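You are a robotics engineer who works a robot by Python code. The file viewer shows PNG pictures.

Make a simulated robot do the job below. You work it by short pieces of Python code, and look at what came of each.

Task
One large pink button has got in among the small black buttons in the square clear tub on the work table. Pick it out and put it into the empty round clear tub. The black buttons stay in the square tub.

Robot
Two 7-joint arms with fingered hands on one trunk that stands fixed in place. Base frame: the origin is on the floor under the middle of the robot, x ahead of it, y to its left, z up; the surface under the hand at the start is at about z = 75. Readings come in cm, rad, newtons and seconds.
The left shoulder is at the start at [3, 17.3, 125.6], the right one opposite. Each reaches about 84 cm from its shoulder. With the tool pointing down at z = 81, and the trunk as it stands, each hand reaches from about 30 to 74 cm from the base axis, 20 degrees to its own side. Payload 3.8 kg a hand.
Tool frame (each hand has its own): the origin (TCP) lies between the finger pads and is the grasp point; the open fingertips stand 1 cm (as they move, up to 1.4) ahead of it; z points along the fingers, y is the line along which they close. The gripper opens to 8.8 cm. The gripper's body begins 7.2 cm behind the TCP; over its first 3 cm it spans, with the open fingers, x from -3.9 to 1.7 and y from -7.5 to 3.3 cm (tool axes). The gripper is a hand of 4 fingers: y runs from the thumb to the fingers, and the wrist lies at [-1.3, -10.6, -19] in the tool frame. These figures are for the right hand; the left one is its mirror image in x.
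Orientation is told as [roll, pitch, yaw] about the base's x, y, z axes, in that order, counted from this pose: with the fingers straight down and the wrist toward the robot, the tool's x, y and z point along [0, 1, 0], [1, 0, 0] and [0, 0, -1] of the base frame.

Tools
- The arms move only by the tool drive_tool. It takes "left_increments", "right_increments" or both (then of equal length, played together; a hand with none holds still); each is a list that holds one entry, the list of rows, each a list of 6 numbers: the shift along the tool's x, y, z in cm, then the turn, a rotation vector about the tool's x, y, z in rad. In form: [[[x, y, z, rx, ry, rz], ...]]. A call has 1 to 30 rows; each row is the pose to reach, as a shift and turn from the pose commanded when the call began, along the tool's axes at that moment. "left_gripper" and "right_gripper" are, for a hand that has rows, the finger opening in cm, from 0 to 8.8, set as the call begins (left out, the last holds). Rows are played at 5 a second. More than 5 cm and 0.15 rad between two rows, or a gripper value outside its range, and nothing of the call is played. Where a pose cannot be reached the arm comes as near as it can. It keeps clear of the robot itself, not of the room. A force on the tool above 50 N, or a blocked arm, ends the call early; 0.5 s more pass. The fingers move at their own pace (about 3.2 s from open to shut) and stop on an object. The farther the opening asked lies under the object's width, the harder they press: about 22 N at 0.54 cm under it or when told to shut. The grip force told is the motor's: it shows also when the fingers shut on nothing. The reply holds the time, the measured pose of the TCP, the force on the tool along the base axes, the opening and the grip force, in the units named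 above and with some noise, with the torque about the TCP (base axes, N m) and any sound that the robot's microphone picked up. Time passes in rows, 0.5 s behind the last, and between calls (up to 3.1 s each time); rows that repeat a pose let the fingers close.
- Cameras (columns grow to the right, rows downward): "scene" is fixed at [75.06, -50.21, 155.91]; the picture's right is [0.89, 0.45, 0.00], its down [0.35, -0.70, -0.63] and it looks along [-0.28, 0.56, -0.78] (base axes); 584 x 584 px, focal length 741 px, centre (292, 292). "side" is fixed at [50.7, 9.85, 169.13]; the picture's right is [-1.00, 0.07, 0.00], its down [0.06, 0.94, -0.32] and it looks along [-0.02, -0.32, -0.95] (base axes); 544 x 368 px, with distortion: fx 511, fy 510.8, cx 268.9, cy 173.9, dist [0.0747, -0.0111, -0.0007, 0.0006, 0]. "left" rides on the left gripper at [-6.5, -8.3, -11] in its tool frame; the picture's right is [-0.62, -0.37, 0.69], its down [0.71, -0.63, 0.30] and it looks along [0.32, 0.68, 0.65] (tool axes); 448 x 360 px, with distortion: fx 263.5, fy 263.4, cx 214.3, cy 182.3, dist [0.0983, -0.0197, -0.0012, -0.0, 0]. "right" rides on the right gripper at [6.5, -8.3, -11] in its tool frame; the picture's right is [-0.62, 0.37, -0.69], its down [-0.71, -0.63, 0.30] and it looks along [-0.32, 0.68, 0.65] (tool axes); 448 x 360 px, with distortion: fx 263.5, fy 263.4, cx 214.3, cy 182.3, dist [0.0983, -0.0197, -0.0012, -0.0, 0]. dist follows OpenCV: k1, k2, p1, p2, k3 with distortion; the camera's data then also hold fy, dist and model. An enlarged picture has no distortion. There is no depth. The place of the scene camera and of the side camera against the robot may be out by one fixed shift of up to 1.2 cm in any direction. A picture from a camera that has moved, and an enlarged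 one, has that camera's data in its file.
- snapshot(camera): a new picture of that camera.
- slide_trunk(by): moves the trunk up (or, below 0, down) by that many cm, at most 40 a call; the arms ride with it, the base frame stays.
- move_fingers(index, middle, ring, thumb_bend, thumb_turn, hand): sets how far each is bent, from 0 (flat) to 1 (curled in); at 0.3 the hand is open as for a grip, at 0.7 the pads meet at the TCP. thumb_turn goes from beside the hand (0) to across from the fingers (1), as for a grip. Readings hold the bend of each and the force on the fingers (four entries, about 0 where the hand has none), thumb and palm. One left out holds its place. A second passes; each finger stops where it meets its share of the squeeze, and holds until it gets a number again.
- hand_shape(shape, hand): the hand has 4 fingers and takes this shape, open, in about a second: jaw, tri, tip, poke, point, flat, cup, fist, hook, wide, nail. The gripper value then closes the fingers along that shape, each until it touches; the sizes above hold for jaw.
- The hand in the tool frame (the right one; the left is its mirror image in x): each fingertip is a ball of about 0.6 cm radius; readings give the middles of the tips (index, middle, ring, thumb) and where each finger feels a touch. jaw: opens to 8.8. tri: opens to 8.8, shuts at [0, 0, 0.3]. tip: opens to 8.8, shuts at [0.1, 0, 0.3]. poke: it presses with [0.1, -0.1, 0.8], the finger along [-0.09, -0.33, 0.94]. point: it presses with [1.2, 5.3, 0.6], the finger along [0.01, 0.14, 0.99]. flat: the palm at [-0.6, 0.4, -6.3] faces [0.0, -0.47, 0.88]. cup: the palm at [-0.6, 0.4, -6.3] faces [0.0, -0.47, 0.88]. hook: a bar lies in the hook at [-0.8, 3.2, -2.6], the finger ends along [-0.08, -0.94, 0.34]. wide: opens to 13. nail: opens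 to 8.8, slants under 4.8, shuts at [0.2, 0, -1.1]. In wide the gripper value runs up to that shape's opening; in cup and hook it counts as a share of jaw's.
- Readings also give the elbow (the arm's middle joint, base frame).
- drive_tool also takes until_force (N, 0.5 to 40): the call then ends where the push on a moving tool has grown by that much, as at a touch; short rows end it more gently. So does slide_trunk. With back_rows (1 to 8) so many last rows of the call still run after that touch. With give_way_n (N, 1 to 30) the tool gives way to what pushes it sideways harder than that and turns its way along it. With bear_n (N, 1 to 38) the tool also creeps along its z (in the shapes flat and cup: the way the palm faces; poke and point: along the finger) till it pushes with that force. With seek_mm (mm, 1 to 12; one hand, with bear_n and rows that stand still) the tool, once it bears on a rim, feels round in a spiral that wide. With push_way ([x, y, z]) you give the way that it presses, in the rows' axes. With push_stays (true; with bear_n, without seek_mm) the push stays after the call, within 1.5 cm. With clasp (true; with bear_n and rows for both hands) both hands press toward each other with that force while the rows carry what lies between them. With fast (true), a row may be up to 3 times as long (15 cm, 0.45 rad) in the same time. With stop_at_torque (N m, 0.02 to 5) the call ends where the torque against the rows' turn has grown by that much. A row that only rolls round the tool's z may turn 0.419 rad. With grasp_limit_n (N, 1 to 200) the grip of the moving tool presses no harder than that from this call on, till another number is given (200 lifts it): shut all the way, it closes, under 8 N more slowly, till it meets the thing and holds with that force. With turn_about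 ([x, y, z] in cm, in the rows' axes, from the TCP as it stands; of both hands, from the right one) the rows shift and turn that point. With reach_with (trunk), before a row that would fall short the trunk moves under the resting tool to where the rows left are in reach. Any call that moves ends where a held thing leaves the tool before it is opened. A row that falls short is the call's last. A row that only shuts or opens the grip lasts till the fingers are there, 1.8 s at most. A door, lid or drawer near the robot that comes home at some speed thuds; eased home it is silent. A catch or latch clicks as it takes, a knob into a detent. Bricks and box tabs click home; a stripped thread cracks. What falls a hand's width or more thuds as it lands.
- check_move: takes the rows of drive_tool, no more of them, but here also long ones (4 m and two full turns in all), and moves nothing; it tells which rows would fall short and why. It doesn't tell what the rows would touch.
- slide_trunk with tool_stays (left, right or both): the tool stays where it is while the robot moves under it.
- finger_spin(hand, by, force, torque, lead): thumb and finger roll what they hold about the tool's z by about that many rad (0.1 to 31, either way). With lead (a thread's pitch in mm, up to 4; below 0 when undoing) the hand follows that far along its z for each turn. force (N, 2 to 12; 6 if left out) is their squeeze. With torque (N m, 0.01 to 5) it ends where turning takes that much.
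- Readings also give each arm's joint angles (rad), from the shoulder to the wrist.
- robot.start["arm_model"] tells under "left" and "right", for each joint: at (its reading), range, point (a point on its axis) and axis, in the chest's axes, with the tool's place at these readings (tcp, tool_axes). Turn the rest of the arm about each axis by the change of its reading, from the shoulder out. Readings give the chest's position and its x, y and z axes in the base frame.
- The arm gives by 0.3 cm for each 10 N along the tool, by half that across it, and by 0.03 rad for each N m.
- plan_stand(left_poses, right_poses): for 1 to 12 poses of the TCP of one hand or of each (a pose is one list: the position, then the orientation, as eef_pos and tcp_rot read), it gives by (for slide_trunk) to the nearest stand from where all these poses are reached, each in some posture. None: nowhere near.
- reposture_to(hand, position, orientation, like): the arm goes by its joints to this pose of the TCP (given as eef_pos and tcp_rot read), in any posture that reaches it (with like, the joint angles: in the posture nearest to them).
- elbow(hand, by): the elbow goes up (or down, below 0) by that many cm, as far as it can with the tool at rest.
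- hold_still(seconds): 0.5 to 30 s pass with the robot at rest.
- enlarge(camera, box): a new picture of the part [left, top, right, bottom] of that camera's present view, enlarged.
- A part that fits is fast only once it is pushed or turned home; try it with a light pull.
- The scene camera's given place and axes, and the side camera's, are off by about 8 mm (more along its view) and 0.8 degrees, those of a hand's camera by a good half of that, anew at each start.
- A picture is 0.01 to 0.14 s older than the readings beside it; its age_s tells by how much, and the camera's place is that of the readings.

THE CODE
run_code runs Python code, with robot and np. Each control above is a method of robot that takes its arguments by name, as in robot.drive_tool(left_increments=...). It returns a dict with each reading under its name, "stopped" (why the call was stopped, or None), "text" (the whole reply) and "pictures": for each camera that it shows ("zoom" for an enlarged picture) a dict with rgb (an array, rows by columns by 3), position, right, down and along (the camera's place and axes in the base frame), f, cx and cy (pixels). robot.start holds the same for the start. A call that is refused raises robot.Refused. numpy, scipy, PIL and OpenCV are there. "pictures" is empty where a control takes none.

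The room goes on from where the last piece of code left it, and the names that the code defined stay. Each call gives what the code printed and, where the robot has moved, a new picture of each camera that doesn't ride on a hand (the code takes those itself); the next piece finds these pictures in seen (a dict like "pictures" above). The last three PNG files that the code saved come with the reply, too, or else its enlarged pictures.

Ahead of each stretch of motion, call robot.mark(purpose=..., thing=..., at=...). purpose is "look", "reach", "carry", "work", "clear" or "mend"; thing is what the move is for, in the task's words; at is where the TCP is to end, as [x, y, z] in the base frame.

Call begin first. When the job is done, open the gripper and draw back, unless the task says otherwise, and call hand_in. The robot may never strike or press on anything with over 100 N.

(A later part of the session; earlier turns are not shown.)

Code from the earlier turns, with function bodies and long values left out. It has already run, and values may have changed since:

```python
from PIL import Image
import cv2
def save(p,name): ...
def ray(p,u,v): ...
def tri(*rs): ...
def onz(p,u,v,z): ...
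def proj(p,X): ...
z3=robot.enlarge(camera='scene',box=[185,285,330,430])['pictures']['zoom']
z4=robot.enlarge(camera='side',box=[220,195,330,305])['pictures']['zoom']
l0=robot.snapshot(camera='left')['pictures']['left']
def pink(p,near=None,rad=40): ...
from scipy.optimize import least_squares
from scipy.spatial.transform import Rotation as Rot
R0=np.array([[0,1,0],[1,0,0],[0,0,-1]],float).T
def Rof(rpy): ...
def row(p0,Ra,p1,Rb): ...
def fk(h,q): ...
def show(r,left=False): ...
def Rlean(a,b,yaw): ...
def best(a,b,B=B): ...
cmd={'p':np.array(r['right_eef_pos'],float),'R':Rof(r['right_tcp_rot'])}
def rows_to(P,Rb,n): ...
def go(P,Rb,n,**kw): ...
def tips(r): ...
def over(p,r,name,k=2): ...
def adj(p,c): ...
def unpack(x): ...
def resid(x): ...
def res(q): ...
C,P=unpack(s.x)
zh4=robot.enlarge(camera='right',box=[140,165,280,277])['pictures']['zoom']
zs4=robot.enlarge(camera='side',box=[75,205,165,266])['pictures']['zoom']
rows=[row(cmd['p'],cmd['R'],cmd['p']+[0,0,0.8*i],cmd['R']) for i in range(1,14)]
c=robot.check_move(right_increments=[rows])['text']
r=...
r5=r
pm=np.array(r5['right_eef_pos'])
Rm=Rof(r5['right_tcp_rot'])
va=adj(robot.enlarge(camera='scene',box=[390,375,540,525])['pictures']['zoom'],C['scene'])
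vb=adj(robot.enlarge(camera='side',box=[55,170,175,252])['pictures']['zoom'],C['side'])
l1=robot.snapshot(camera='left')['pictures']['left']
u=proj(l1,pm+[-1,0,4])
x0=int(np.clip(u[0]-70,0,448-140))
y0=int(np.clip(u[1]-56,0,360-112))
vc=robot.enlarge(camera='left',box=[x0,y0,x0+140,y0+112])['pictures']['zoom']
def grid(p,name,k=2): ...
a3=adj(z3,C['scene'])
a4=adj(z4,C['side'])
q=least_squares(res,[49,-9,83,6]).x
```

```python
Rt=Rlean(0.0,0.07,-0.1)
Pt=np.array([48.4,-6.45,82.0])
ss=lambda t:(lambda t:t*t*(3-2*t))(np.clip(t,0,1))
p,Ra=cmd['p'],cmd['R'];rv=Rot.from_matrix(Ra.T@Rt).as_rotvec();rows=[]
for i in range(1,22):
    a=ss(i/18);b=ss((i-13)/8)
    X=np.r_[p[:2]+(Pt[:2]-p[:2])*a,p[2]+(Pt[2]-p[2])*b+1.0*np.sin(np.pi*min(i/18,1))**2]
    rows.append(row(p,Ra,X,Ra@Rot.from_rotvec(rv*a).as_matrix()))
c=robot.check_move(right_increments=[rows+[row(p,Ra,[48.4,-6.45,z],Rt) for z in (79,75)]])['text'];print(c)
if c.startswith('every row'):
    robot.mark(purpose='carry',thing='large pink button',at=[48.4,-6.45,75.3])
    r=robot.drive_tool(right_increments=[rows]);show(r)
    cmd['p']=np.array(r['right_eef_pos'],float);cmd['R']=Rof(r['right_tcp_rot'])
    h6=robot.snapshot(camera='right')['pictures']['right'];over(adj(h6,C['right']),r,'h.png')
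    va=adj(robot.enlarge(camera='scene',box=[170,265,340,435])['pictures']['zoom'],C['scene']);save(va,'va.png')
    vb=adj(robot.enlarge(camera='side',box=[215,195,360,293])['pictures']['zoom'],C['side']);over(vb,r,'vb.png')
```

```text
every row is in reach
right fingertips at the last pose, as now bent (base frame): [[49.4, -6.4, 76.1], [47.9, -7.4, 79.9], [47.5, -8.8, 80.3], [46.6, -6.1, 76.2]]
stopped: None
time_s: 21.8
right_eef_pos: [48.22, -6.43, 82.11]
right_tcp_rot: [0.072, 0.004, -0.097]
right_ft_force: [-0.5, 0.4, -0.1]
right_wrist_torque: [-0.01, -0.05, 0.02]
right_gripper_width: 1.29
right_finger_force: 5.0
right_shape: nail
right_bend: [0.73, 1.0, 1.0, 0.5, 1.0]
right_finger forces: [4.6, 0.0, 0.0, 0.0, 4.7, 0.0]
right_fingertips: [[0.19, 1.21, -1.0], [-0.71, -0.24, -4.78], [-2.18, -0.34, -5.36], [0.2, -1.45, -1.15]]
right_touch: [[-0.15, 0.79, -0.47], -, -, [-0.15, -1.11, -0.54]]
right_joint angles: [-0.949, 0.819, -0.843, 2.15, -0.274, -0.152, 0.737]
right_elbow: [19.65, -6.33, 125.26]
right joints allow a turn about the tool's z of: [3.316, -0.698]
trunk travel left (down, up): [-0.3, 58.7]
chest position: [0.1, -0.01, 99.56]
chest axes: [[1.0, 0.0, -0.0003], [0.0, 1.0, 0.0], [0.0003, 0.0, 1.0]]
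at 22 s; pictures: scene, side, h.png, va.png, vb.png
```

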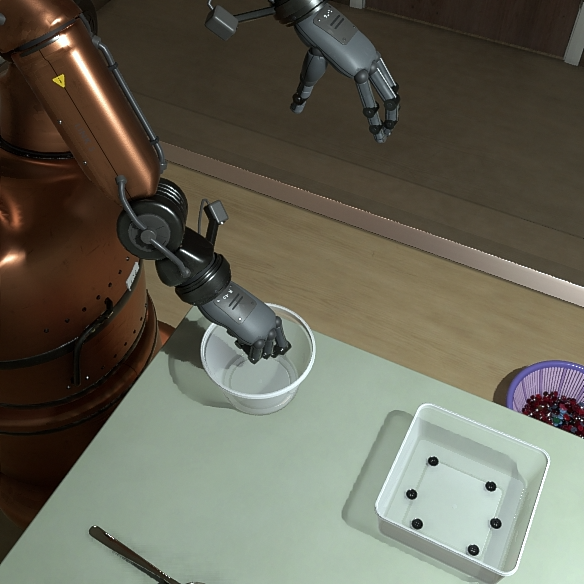

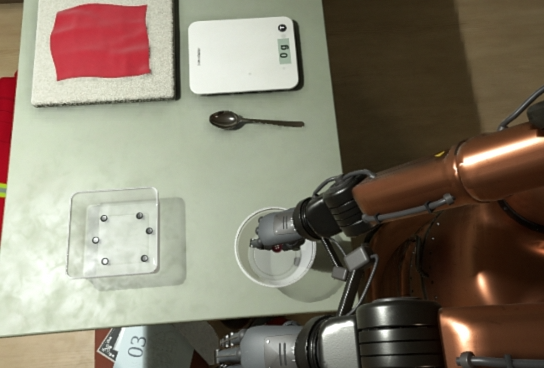

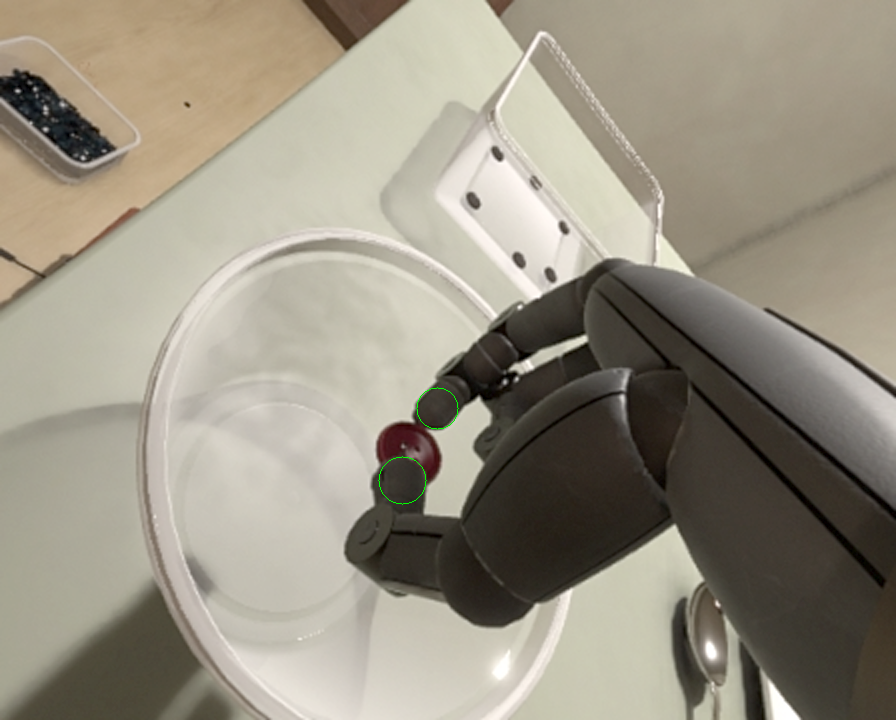

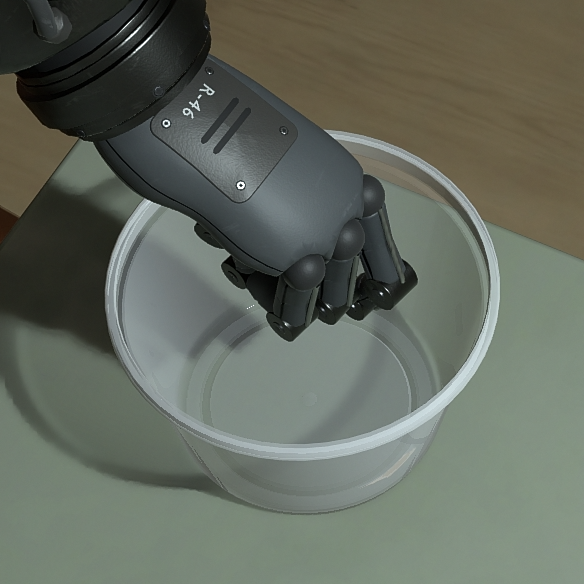

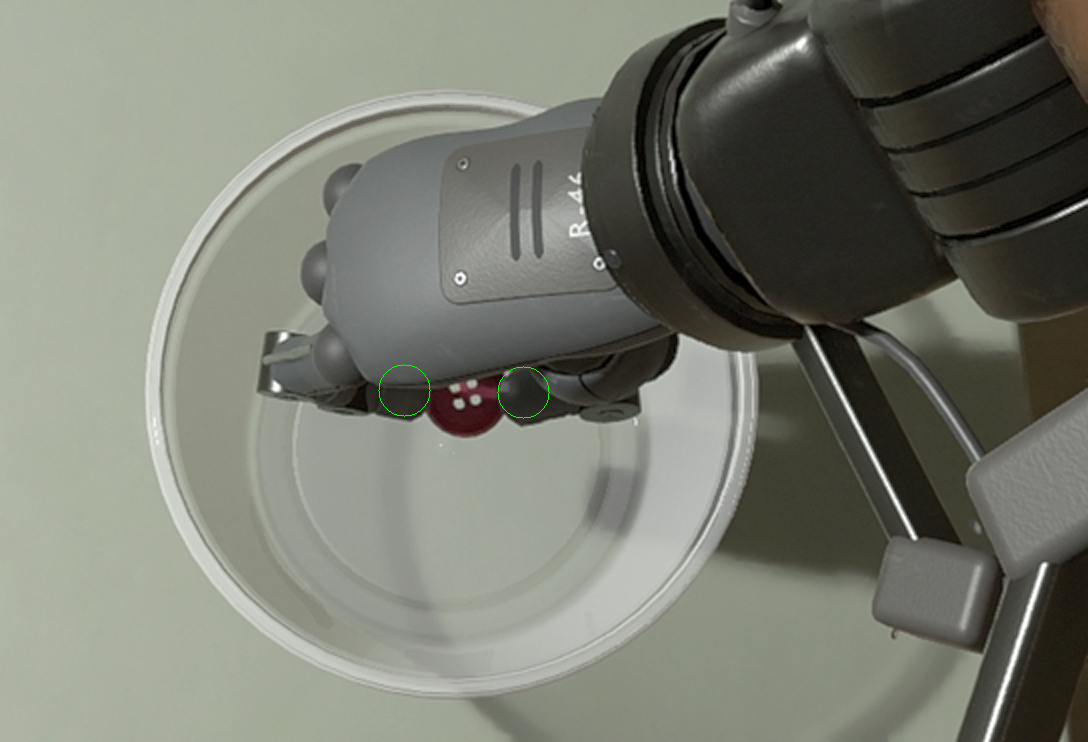

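```python
ha=adj(h6,C['right'])
pts=[(137,470),(175,322),(320,227),(440,262),(160,590),(240,715),(562,640)]
q=least_squares(lambda q:[np.linalg.norm(onz(ha,u/2,v/2,82.65)[:2]-q[:2])-q[2] for u,v in pts],[48.5,-6.5,6.9]);print(q.x,q.fun)
if np.linalg.norm(q.x[:2]-[48.5,-6.5])<0.5:
    r=go([48.55,-6.45,75.35],Rt,12,until_force=2.0);show(r);print(tips(r))
    h7=robot.snapshot(camera='right')['pictures']['right'];over(adj(h7,C['right']),r,'h.png')
    va=adj(robot.enlarge(camera='scene',box=[170,265,340,435])['pictures']['zoom'],C['scene']);save(va,'va.png')
    vb=adj(robot.enlarge(camera='side',box=[215,195,360,293])['pictures']['zoom'],C['side']);over(vb,r,'vb.png')
```

```text
[48.328 -6.693  6.956] [ 0.008 -0.053 -0.018  0.044  0.018  0.032 -0.032]
stopped: None
time_s: 25.3
right_eef_pos: [48.56, -6.43, 75.26]
right_tcp_rot: [0.065, 0.001, -0.098]
right_ft_force: [0.0, 0.0, 1.5]
right_wrist_torque: [-0.02, 0.0, 0.0]
right_gripper_width: 1.3
right_finger_force: 4.8
right_shape: nail
right_bend: [0.73, 1.0, 1.0, 0.5, 1.0]
right_finger forces: [5.1, 0.0, 0.0, 0.0, 4.9, 0.1]
right_fingertips: [[0.19, 1.21, -1.0], [-0.71, -0.24, -4.78], [-2.18, -0.34, -5.36], [0.2, -1.45, -1.15]]
right_touch: [[-0.12, 0.76, -0.44], -, -, [-0.16, -1.07, -0.48]]
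right_joint angles: [-0.869, 1.035, -0.803, 2.126, -0.246, -0.332, 0.799]
right_elbow: [23.52, -2.99, 120.37]
right joints allow a turn about the tool's z of: [3.316, -6.283]
trunk travel left (down, up): [-0.3, 58.7]
chest position: [0.1, -0.01, 99.59]
chest axes: [[1.0, 0.0, -0.0003], [0.0, 1.0, 0.0], [0.0003, 0.0, 1.0]]
[array([49.777, -6.424, 76.269]), array([48.226, -7.421, 79.984]), array([47.98 , -8.909, 80.467]), array([47.13 , -6.164, 76.422])]
at 25 s; pictures: scene, side, h.png, va.png, vb.png
```

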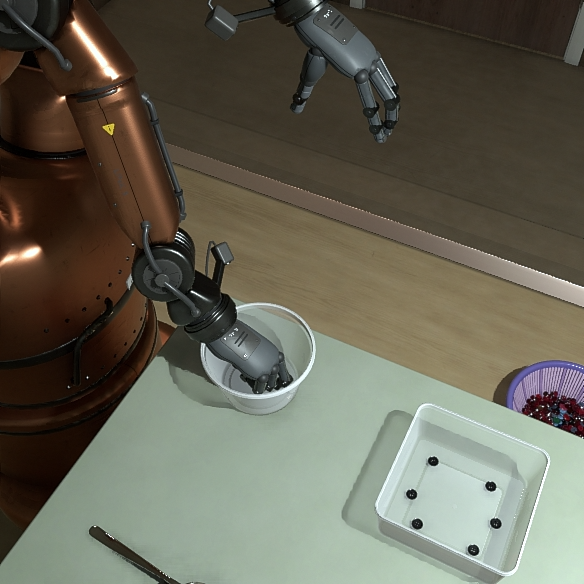

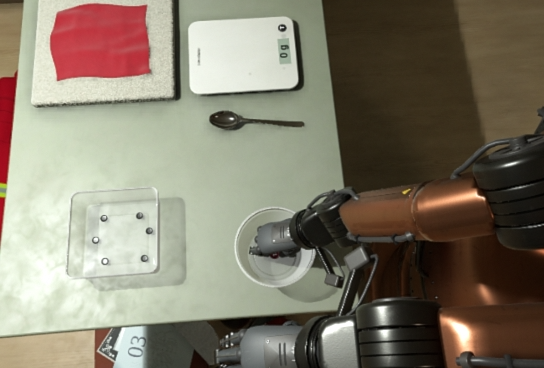

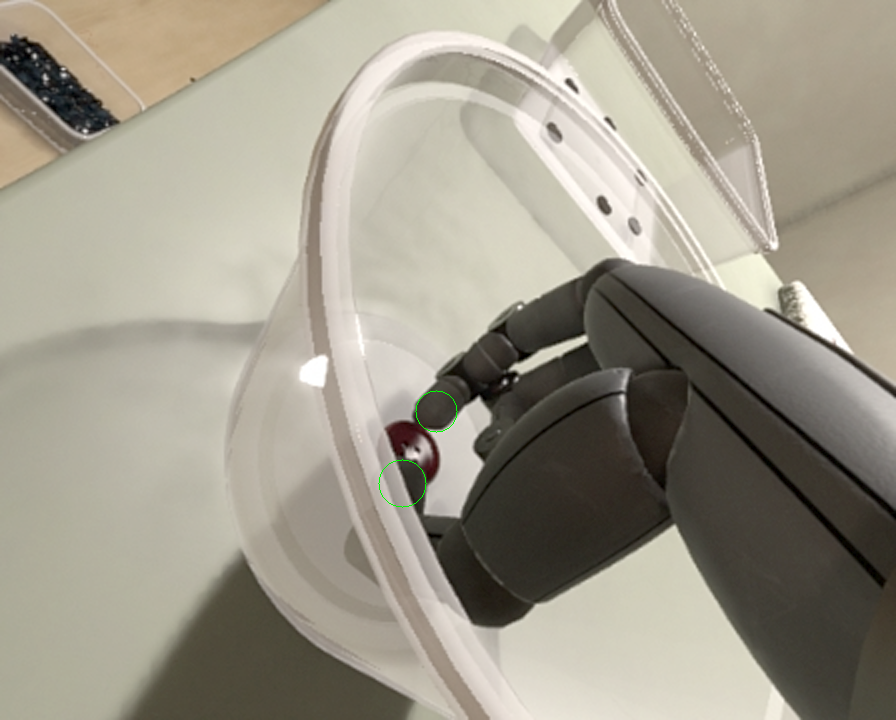

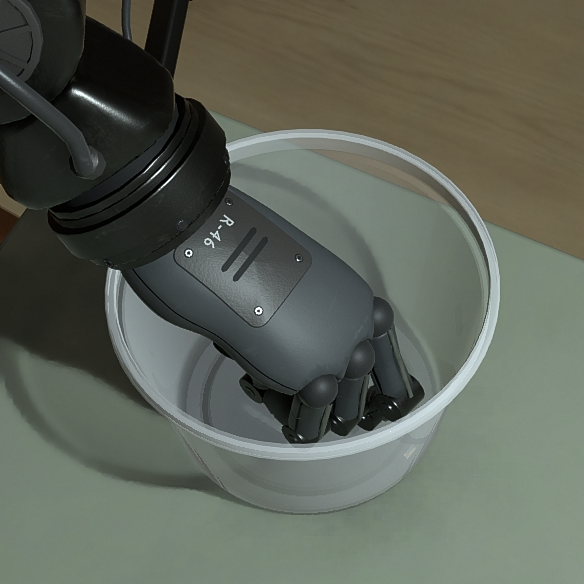

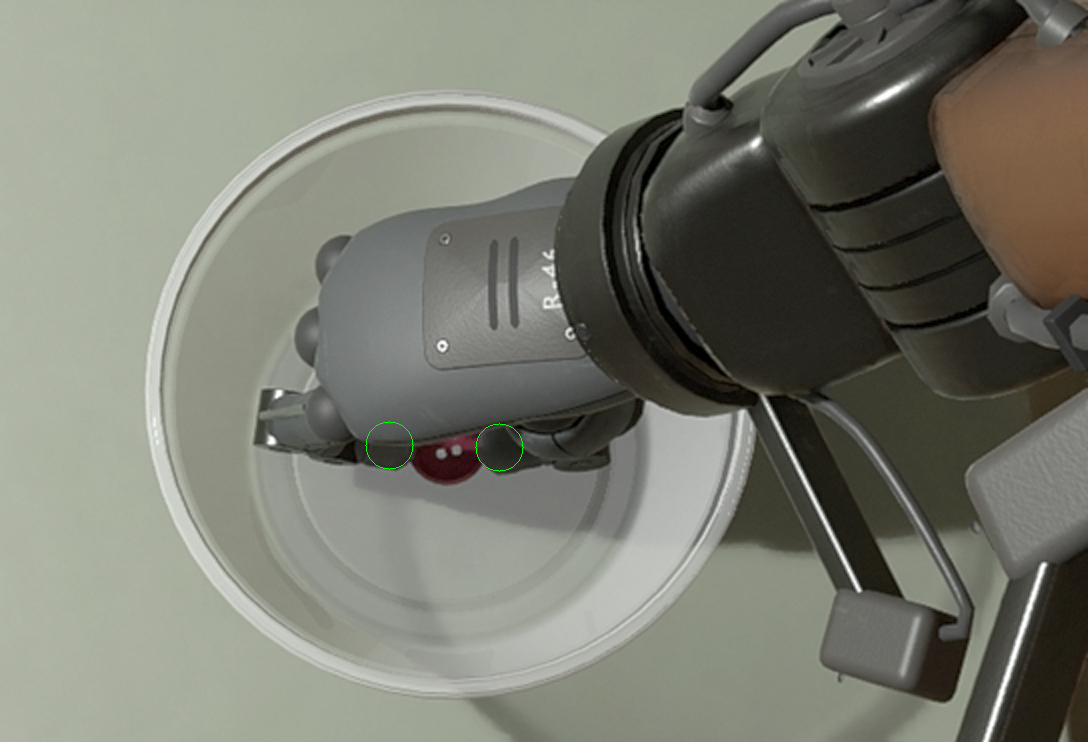

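```python
robot.mark(purpose='clear',thing='large pink button',at=[48.4,-6.5,86.0])
p,Ra=cmd['p'],cmd['R']
rows=[row(p,Ra,p+np.array([-0.1,-0.03,0.03])*k,Ra) for k in (0.3,0.7,1,1)]
p1=p+[-0.1,-0.03,0.03];Pe=np.array([48.4,-6.5,86.0])
rows+=[row(p,Ra,p1+(Pe-p1)*ss(i/9),Ra) for i in range(1,10)]
c=robot.check_move(right_increments=[rows])['text'];print(c)
if c.startswith('every row'):
    r=robot.drive_tool(right_increments=[rows],right_gripper=2.4);show(r)
    cmd['p']=np.array(r['right_eef_pos'],float);cmd['R']=Rof(r['right_tcp_rot'])
    h8=robot.snapshot(camera='right')['pictures']['right'];over(adj(h8,C['right']),r,'h.png')
```

```text
every row is in reach
right fingertips at the last pose, as now bent (base frame): [[49.6, -6.5, 87.0], [48.1, -7.5, 90.8], [47.7, -8.9, 91.3], [46.9, -6.2, 87.1]]
stopped: None
time_s: 28.8
right_eef_pos: [48.28, -6.66, 85.99]
right_tcp_rot: [0.065, -0.002, -0.102]
right_ft_force: [0.9, 0.5, 0.4]
right_wrist_torque: [0.01, 0.0, 0.05]
right_gripper_width: 2.46
right_finger_force: 0.1
right_shape: nail
right_bend: [0.7, 0.93, 0.95, 0.5, 1.0]
right_finger forces: [0.0, 0.1, 0.1, 0.0, 0.0, 0.0]
right_fingertips: [[0.24, 1.77, -1.1], [-0.82, -0.31, -3.91], [-2.14, -0.64, -4.68], [0.17, -1.92, -1.07]]
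right_joint angles: [-1.014, 0.723, -0.888, 2.136, -0.298, -0.04, 0.726]
right_elbow: [17.63, -7.97, 127.08]
right joints allow a turn about the tool's z of: [3.142, -0.524]
trunk travel left (down, up): [-0.3, 58.7]
chest position: [0.09, -0.01, 99.58]
chest axes: [[1.0, 0.0, -0.0002], [0.0, 1.0, 0.0], [0.0002, 0.0, 1.0]]
at 29 s; pictures: scene, side, h.png
```

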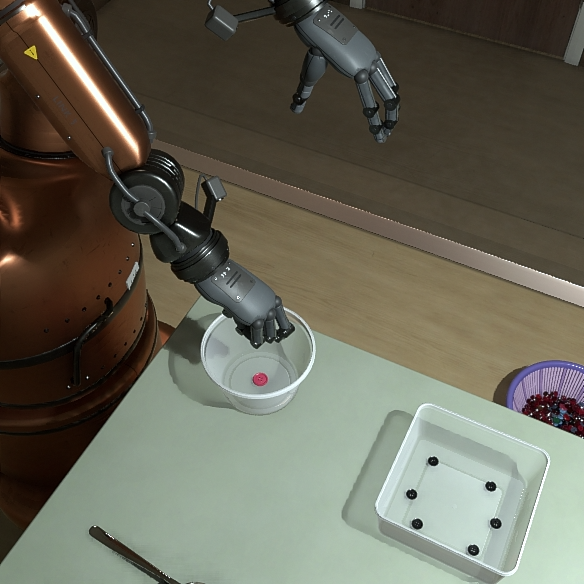

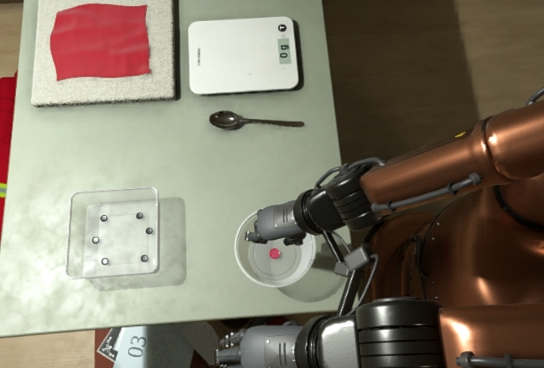

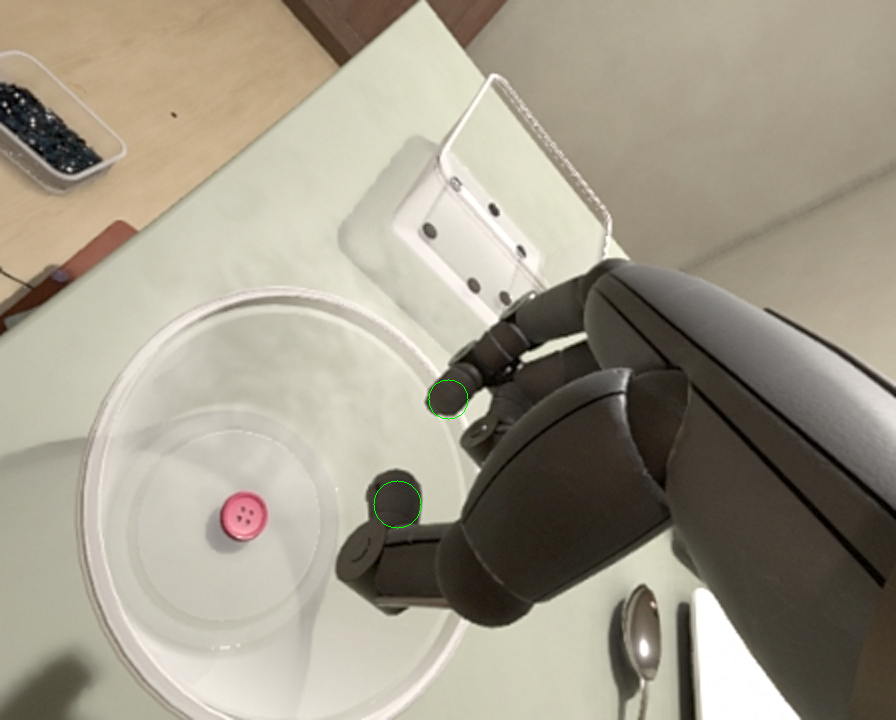

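```python
Pf=[48.0,-20.0,97.0]
c=robot.check_move(right_increments=[rows_to(Pf,R0,10)])['text'];print(c)
if c.startswith('every row'):
    robot.mark(purpose='clear',thing='round clear tub',at=Pf)
    r=go(Pf,R0,10,right_gripper=8.8);show(r)
    save(robot.enlarge(camera='scene',box=[365,390,559,584])['pictures']['zoom'],'f1.png')
    save(robot.enlarge(camera='scene',box=[185,285,330,430])['pictures']['zoom'],'f2.png')
    # the dark speck on the floor: was it there in the start picture?
    X,e=tri(ray(adj(h8,C['right']),87,57.5),ray(adj(h6,C['right']),93.5,52.5));Xf=onz(adj(h8,C['right']),87,57.5,0);u=proj(l0,Xf);print(X,Xf,u)
    Image.fromarray(np.asarray(l0['rgb']).astype(np.uint8)).crop((int(u[0])-40,int(u[1])-40,int(u[0])+40,int(u[1])+40)).resize((480,480),Image.BICUBIC).save('f3.png')
```

```text
every row is in reach
right fingertips at the last pose, as now bent (base frame): [[49.9, -19.6, 98.1], [47.8, -20.7, 100.9], [47.5, -22.0, 101.7], [46.2, -19.6, 98.1]]
stopped: None
time_s: 31.1
right_eef_pos: [48.1, -19.77, 96.87]
right_tcp_rot: [0.003, 0.002, -0.002]
right_ft_force: [0.2, -0.1, 0.5]
right_wrist_torque: [0.04, 0.01, 0.02]
right_gripper_width: 7.74
right_finger_force: 0.1
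right_shape: nail
right_bend: [0.32, 0.93, 0.95, 0.36, 0.98]
right_finger forces: [0.1, 0.1, 0.0, 0.0, 0.0, 0.0]
right_fingertips: [[-0.03, 4.67, 0.34], [-0.82, -0.31, -3.91], [-2.14, -0.64, -4.68], [0.05, -5.03, 0.12]]
right_joint angles: [-0.784, 0.216, -0.812, 2.046, -0.464, 0.323, 0.318]
right_elbow: [11.38, -23.72, 130.56]
right joints allow a turn about the tool's z of: [3.142, 0.0]
trunk travel left (down, up): [-0.3, 58.7]
chest position: [0.09, -0.02, 99.58]
chest axes: [[1.0, 0.0, -0.0002], [0.0, 1.0, 0.0001], [0.0002, -0.0001, 1.0]]
[159.01  37.55 -16.97] [141.394  32.059   0.   ] [259.43  172.549]
at 33 s; pictures: scene, side, f1.png, f2.png, f3.png
```

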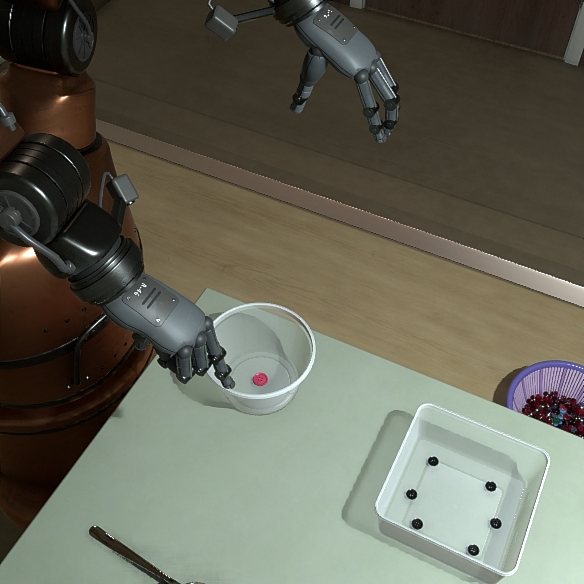

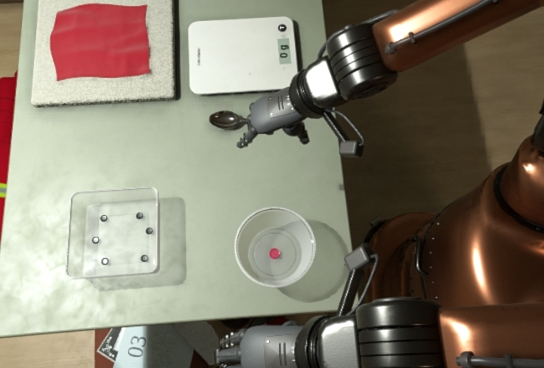

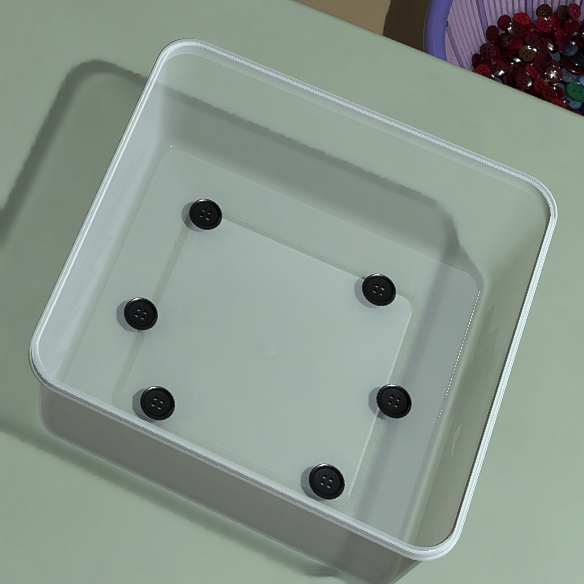

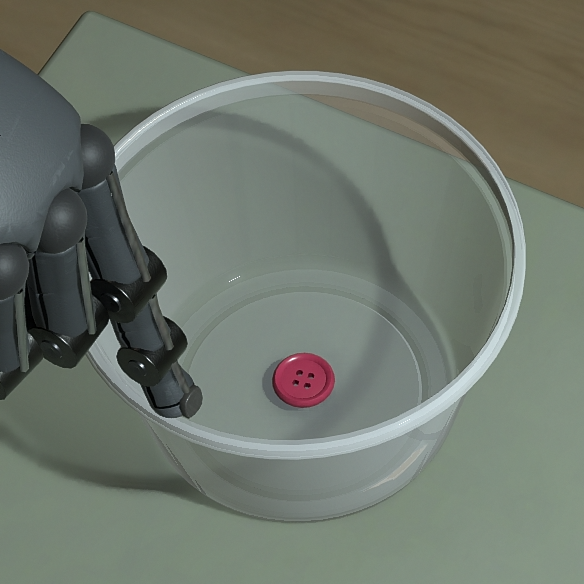

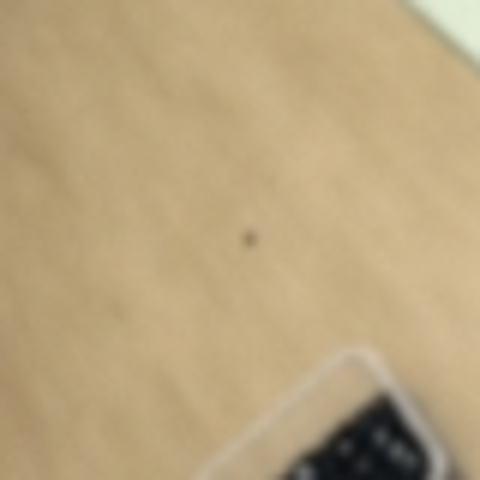

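Request:
hand_in()

```text
Handed in.
```

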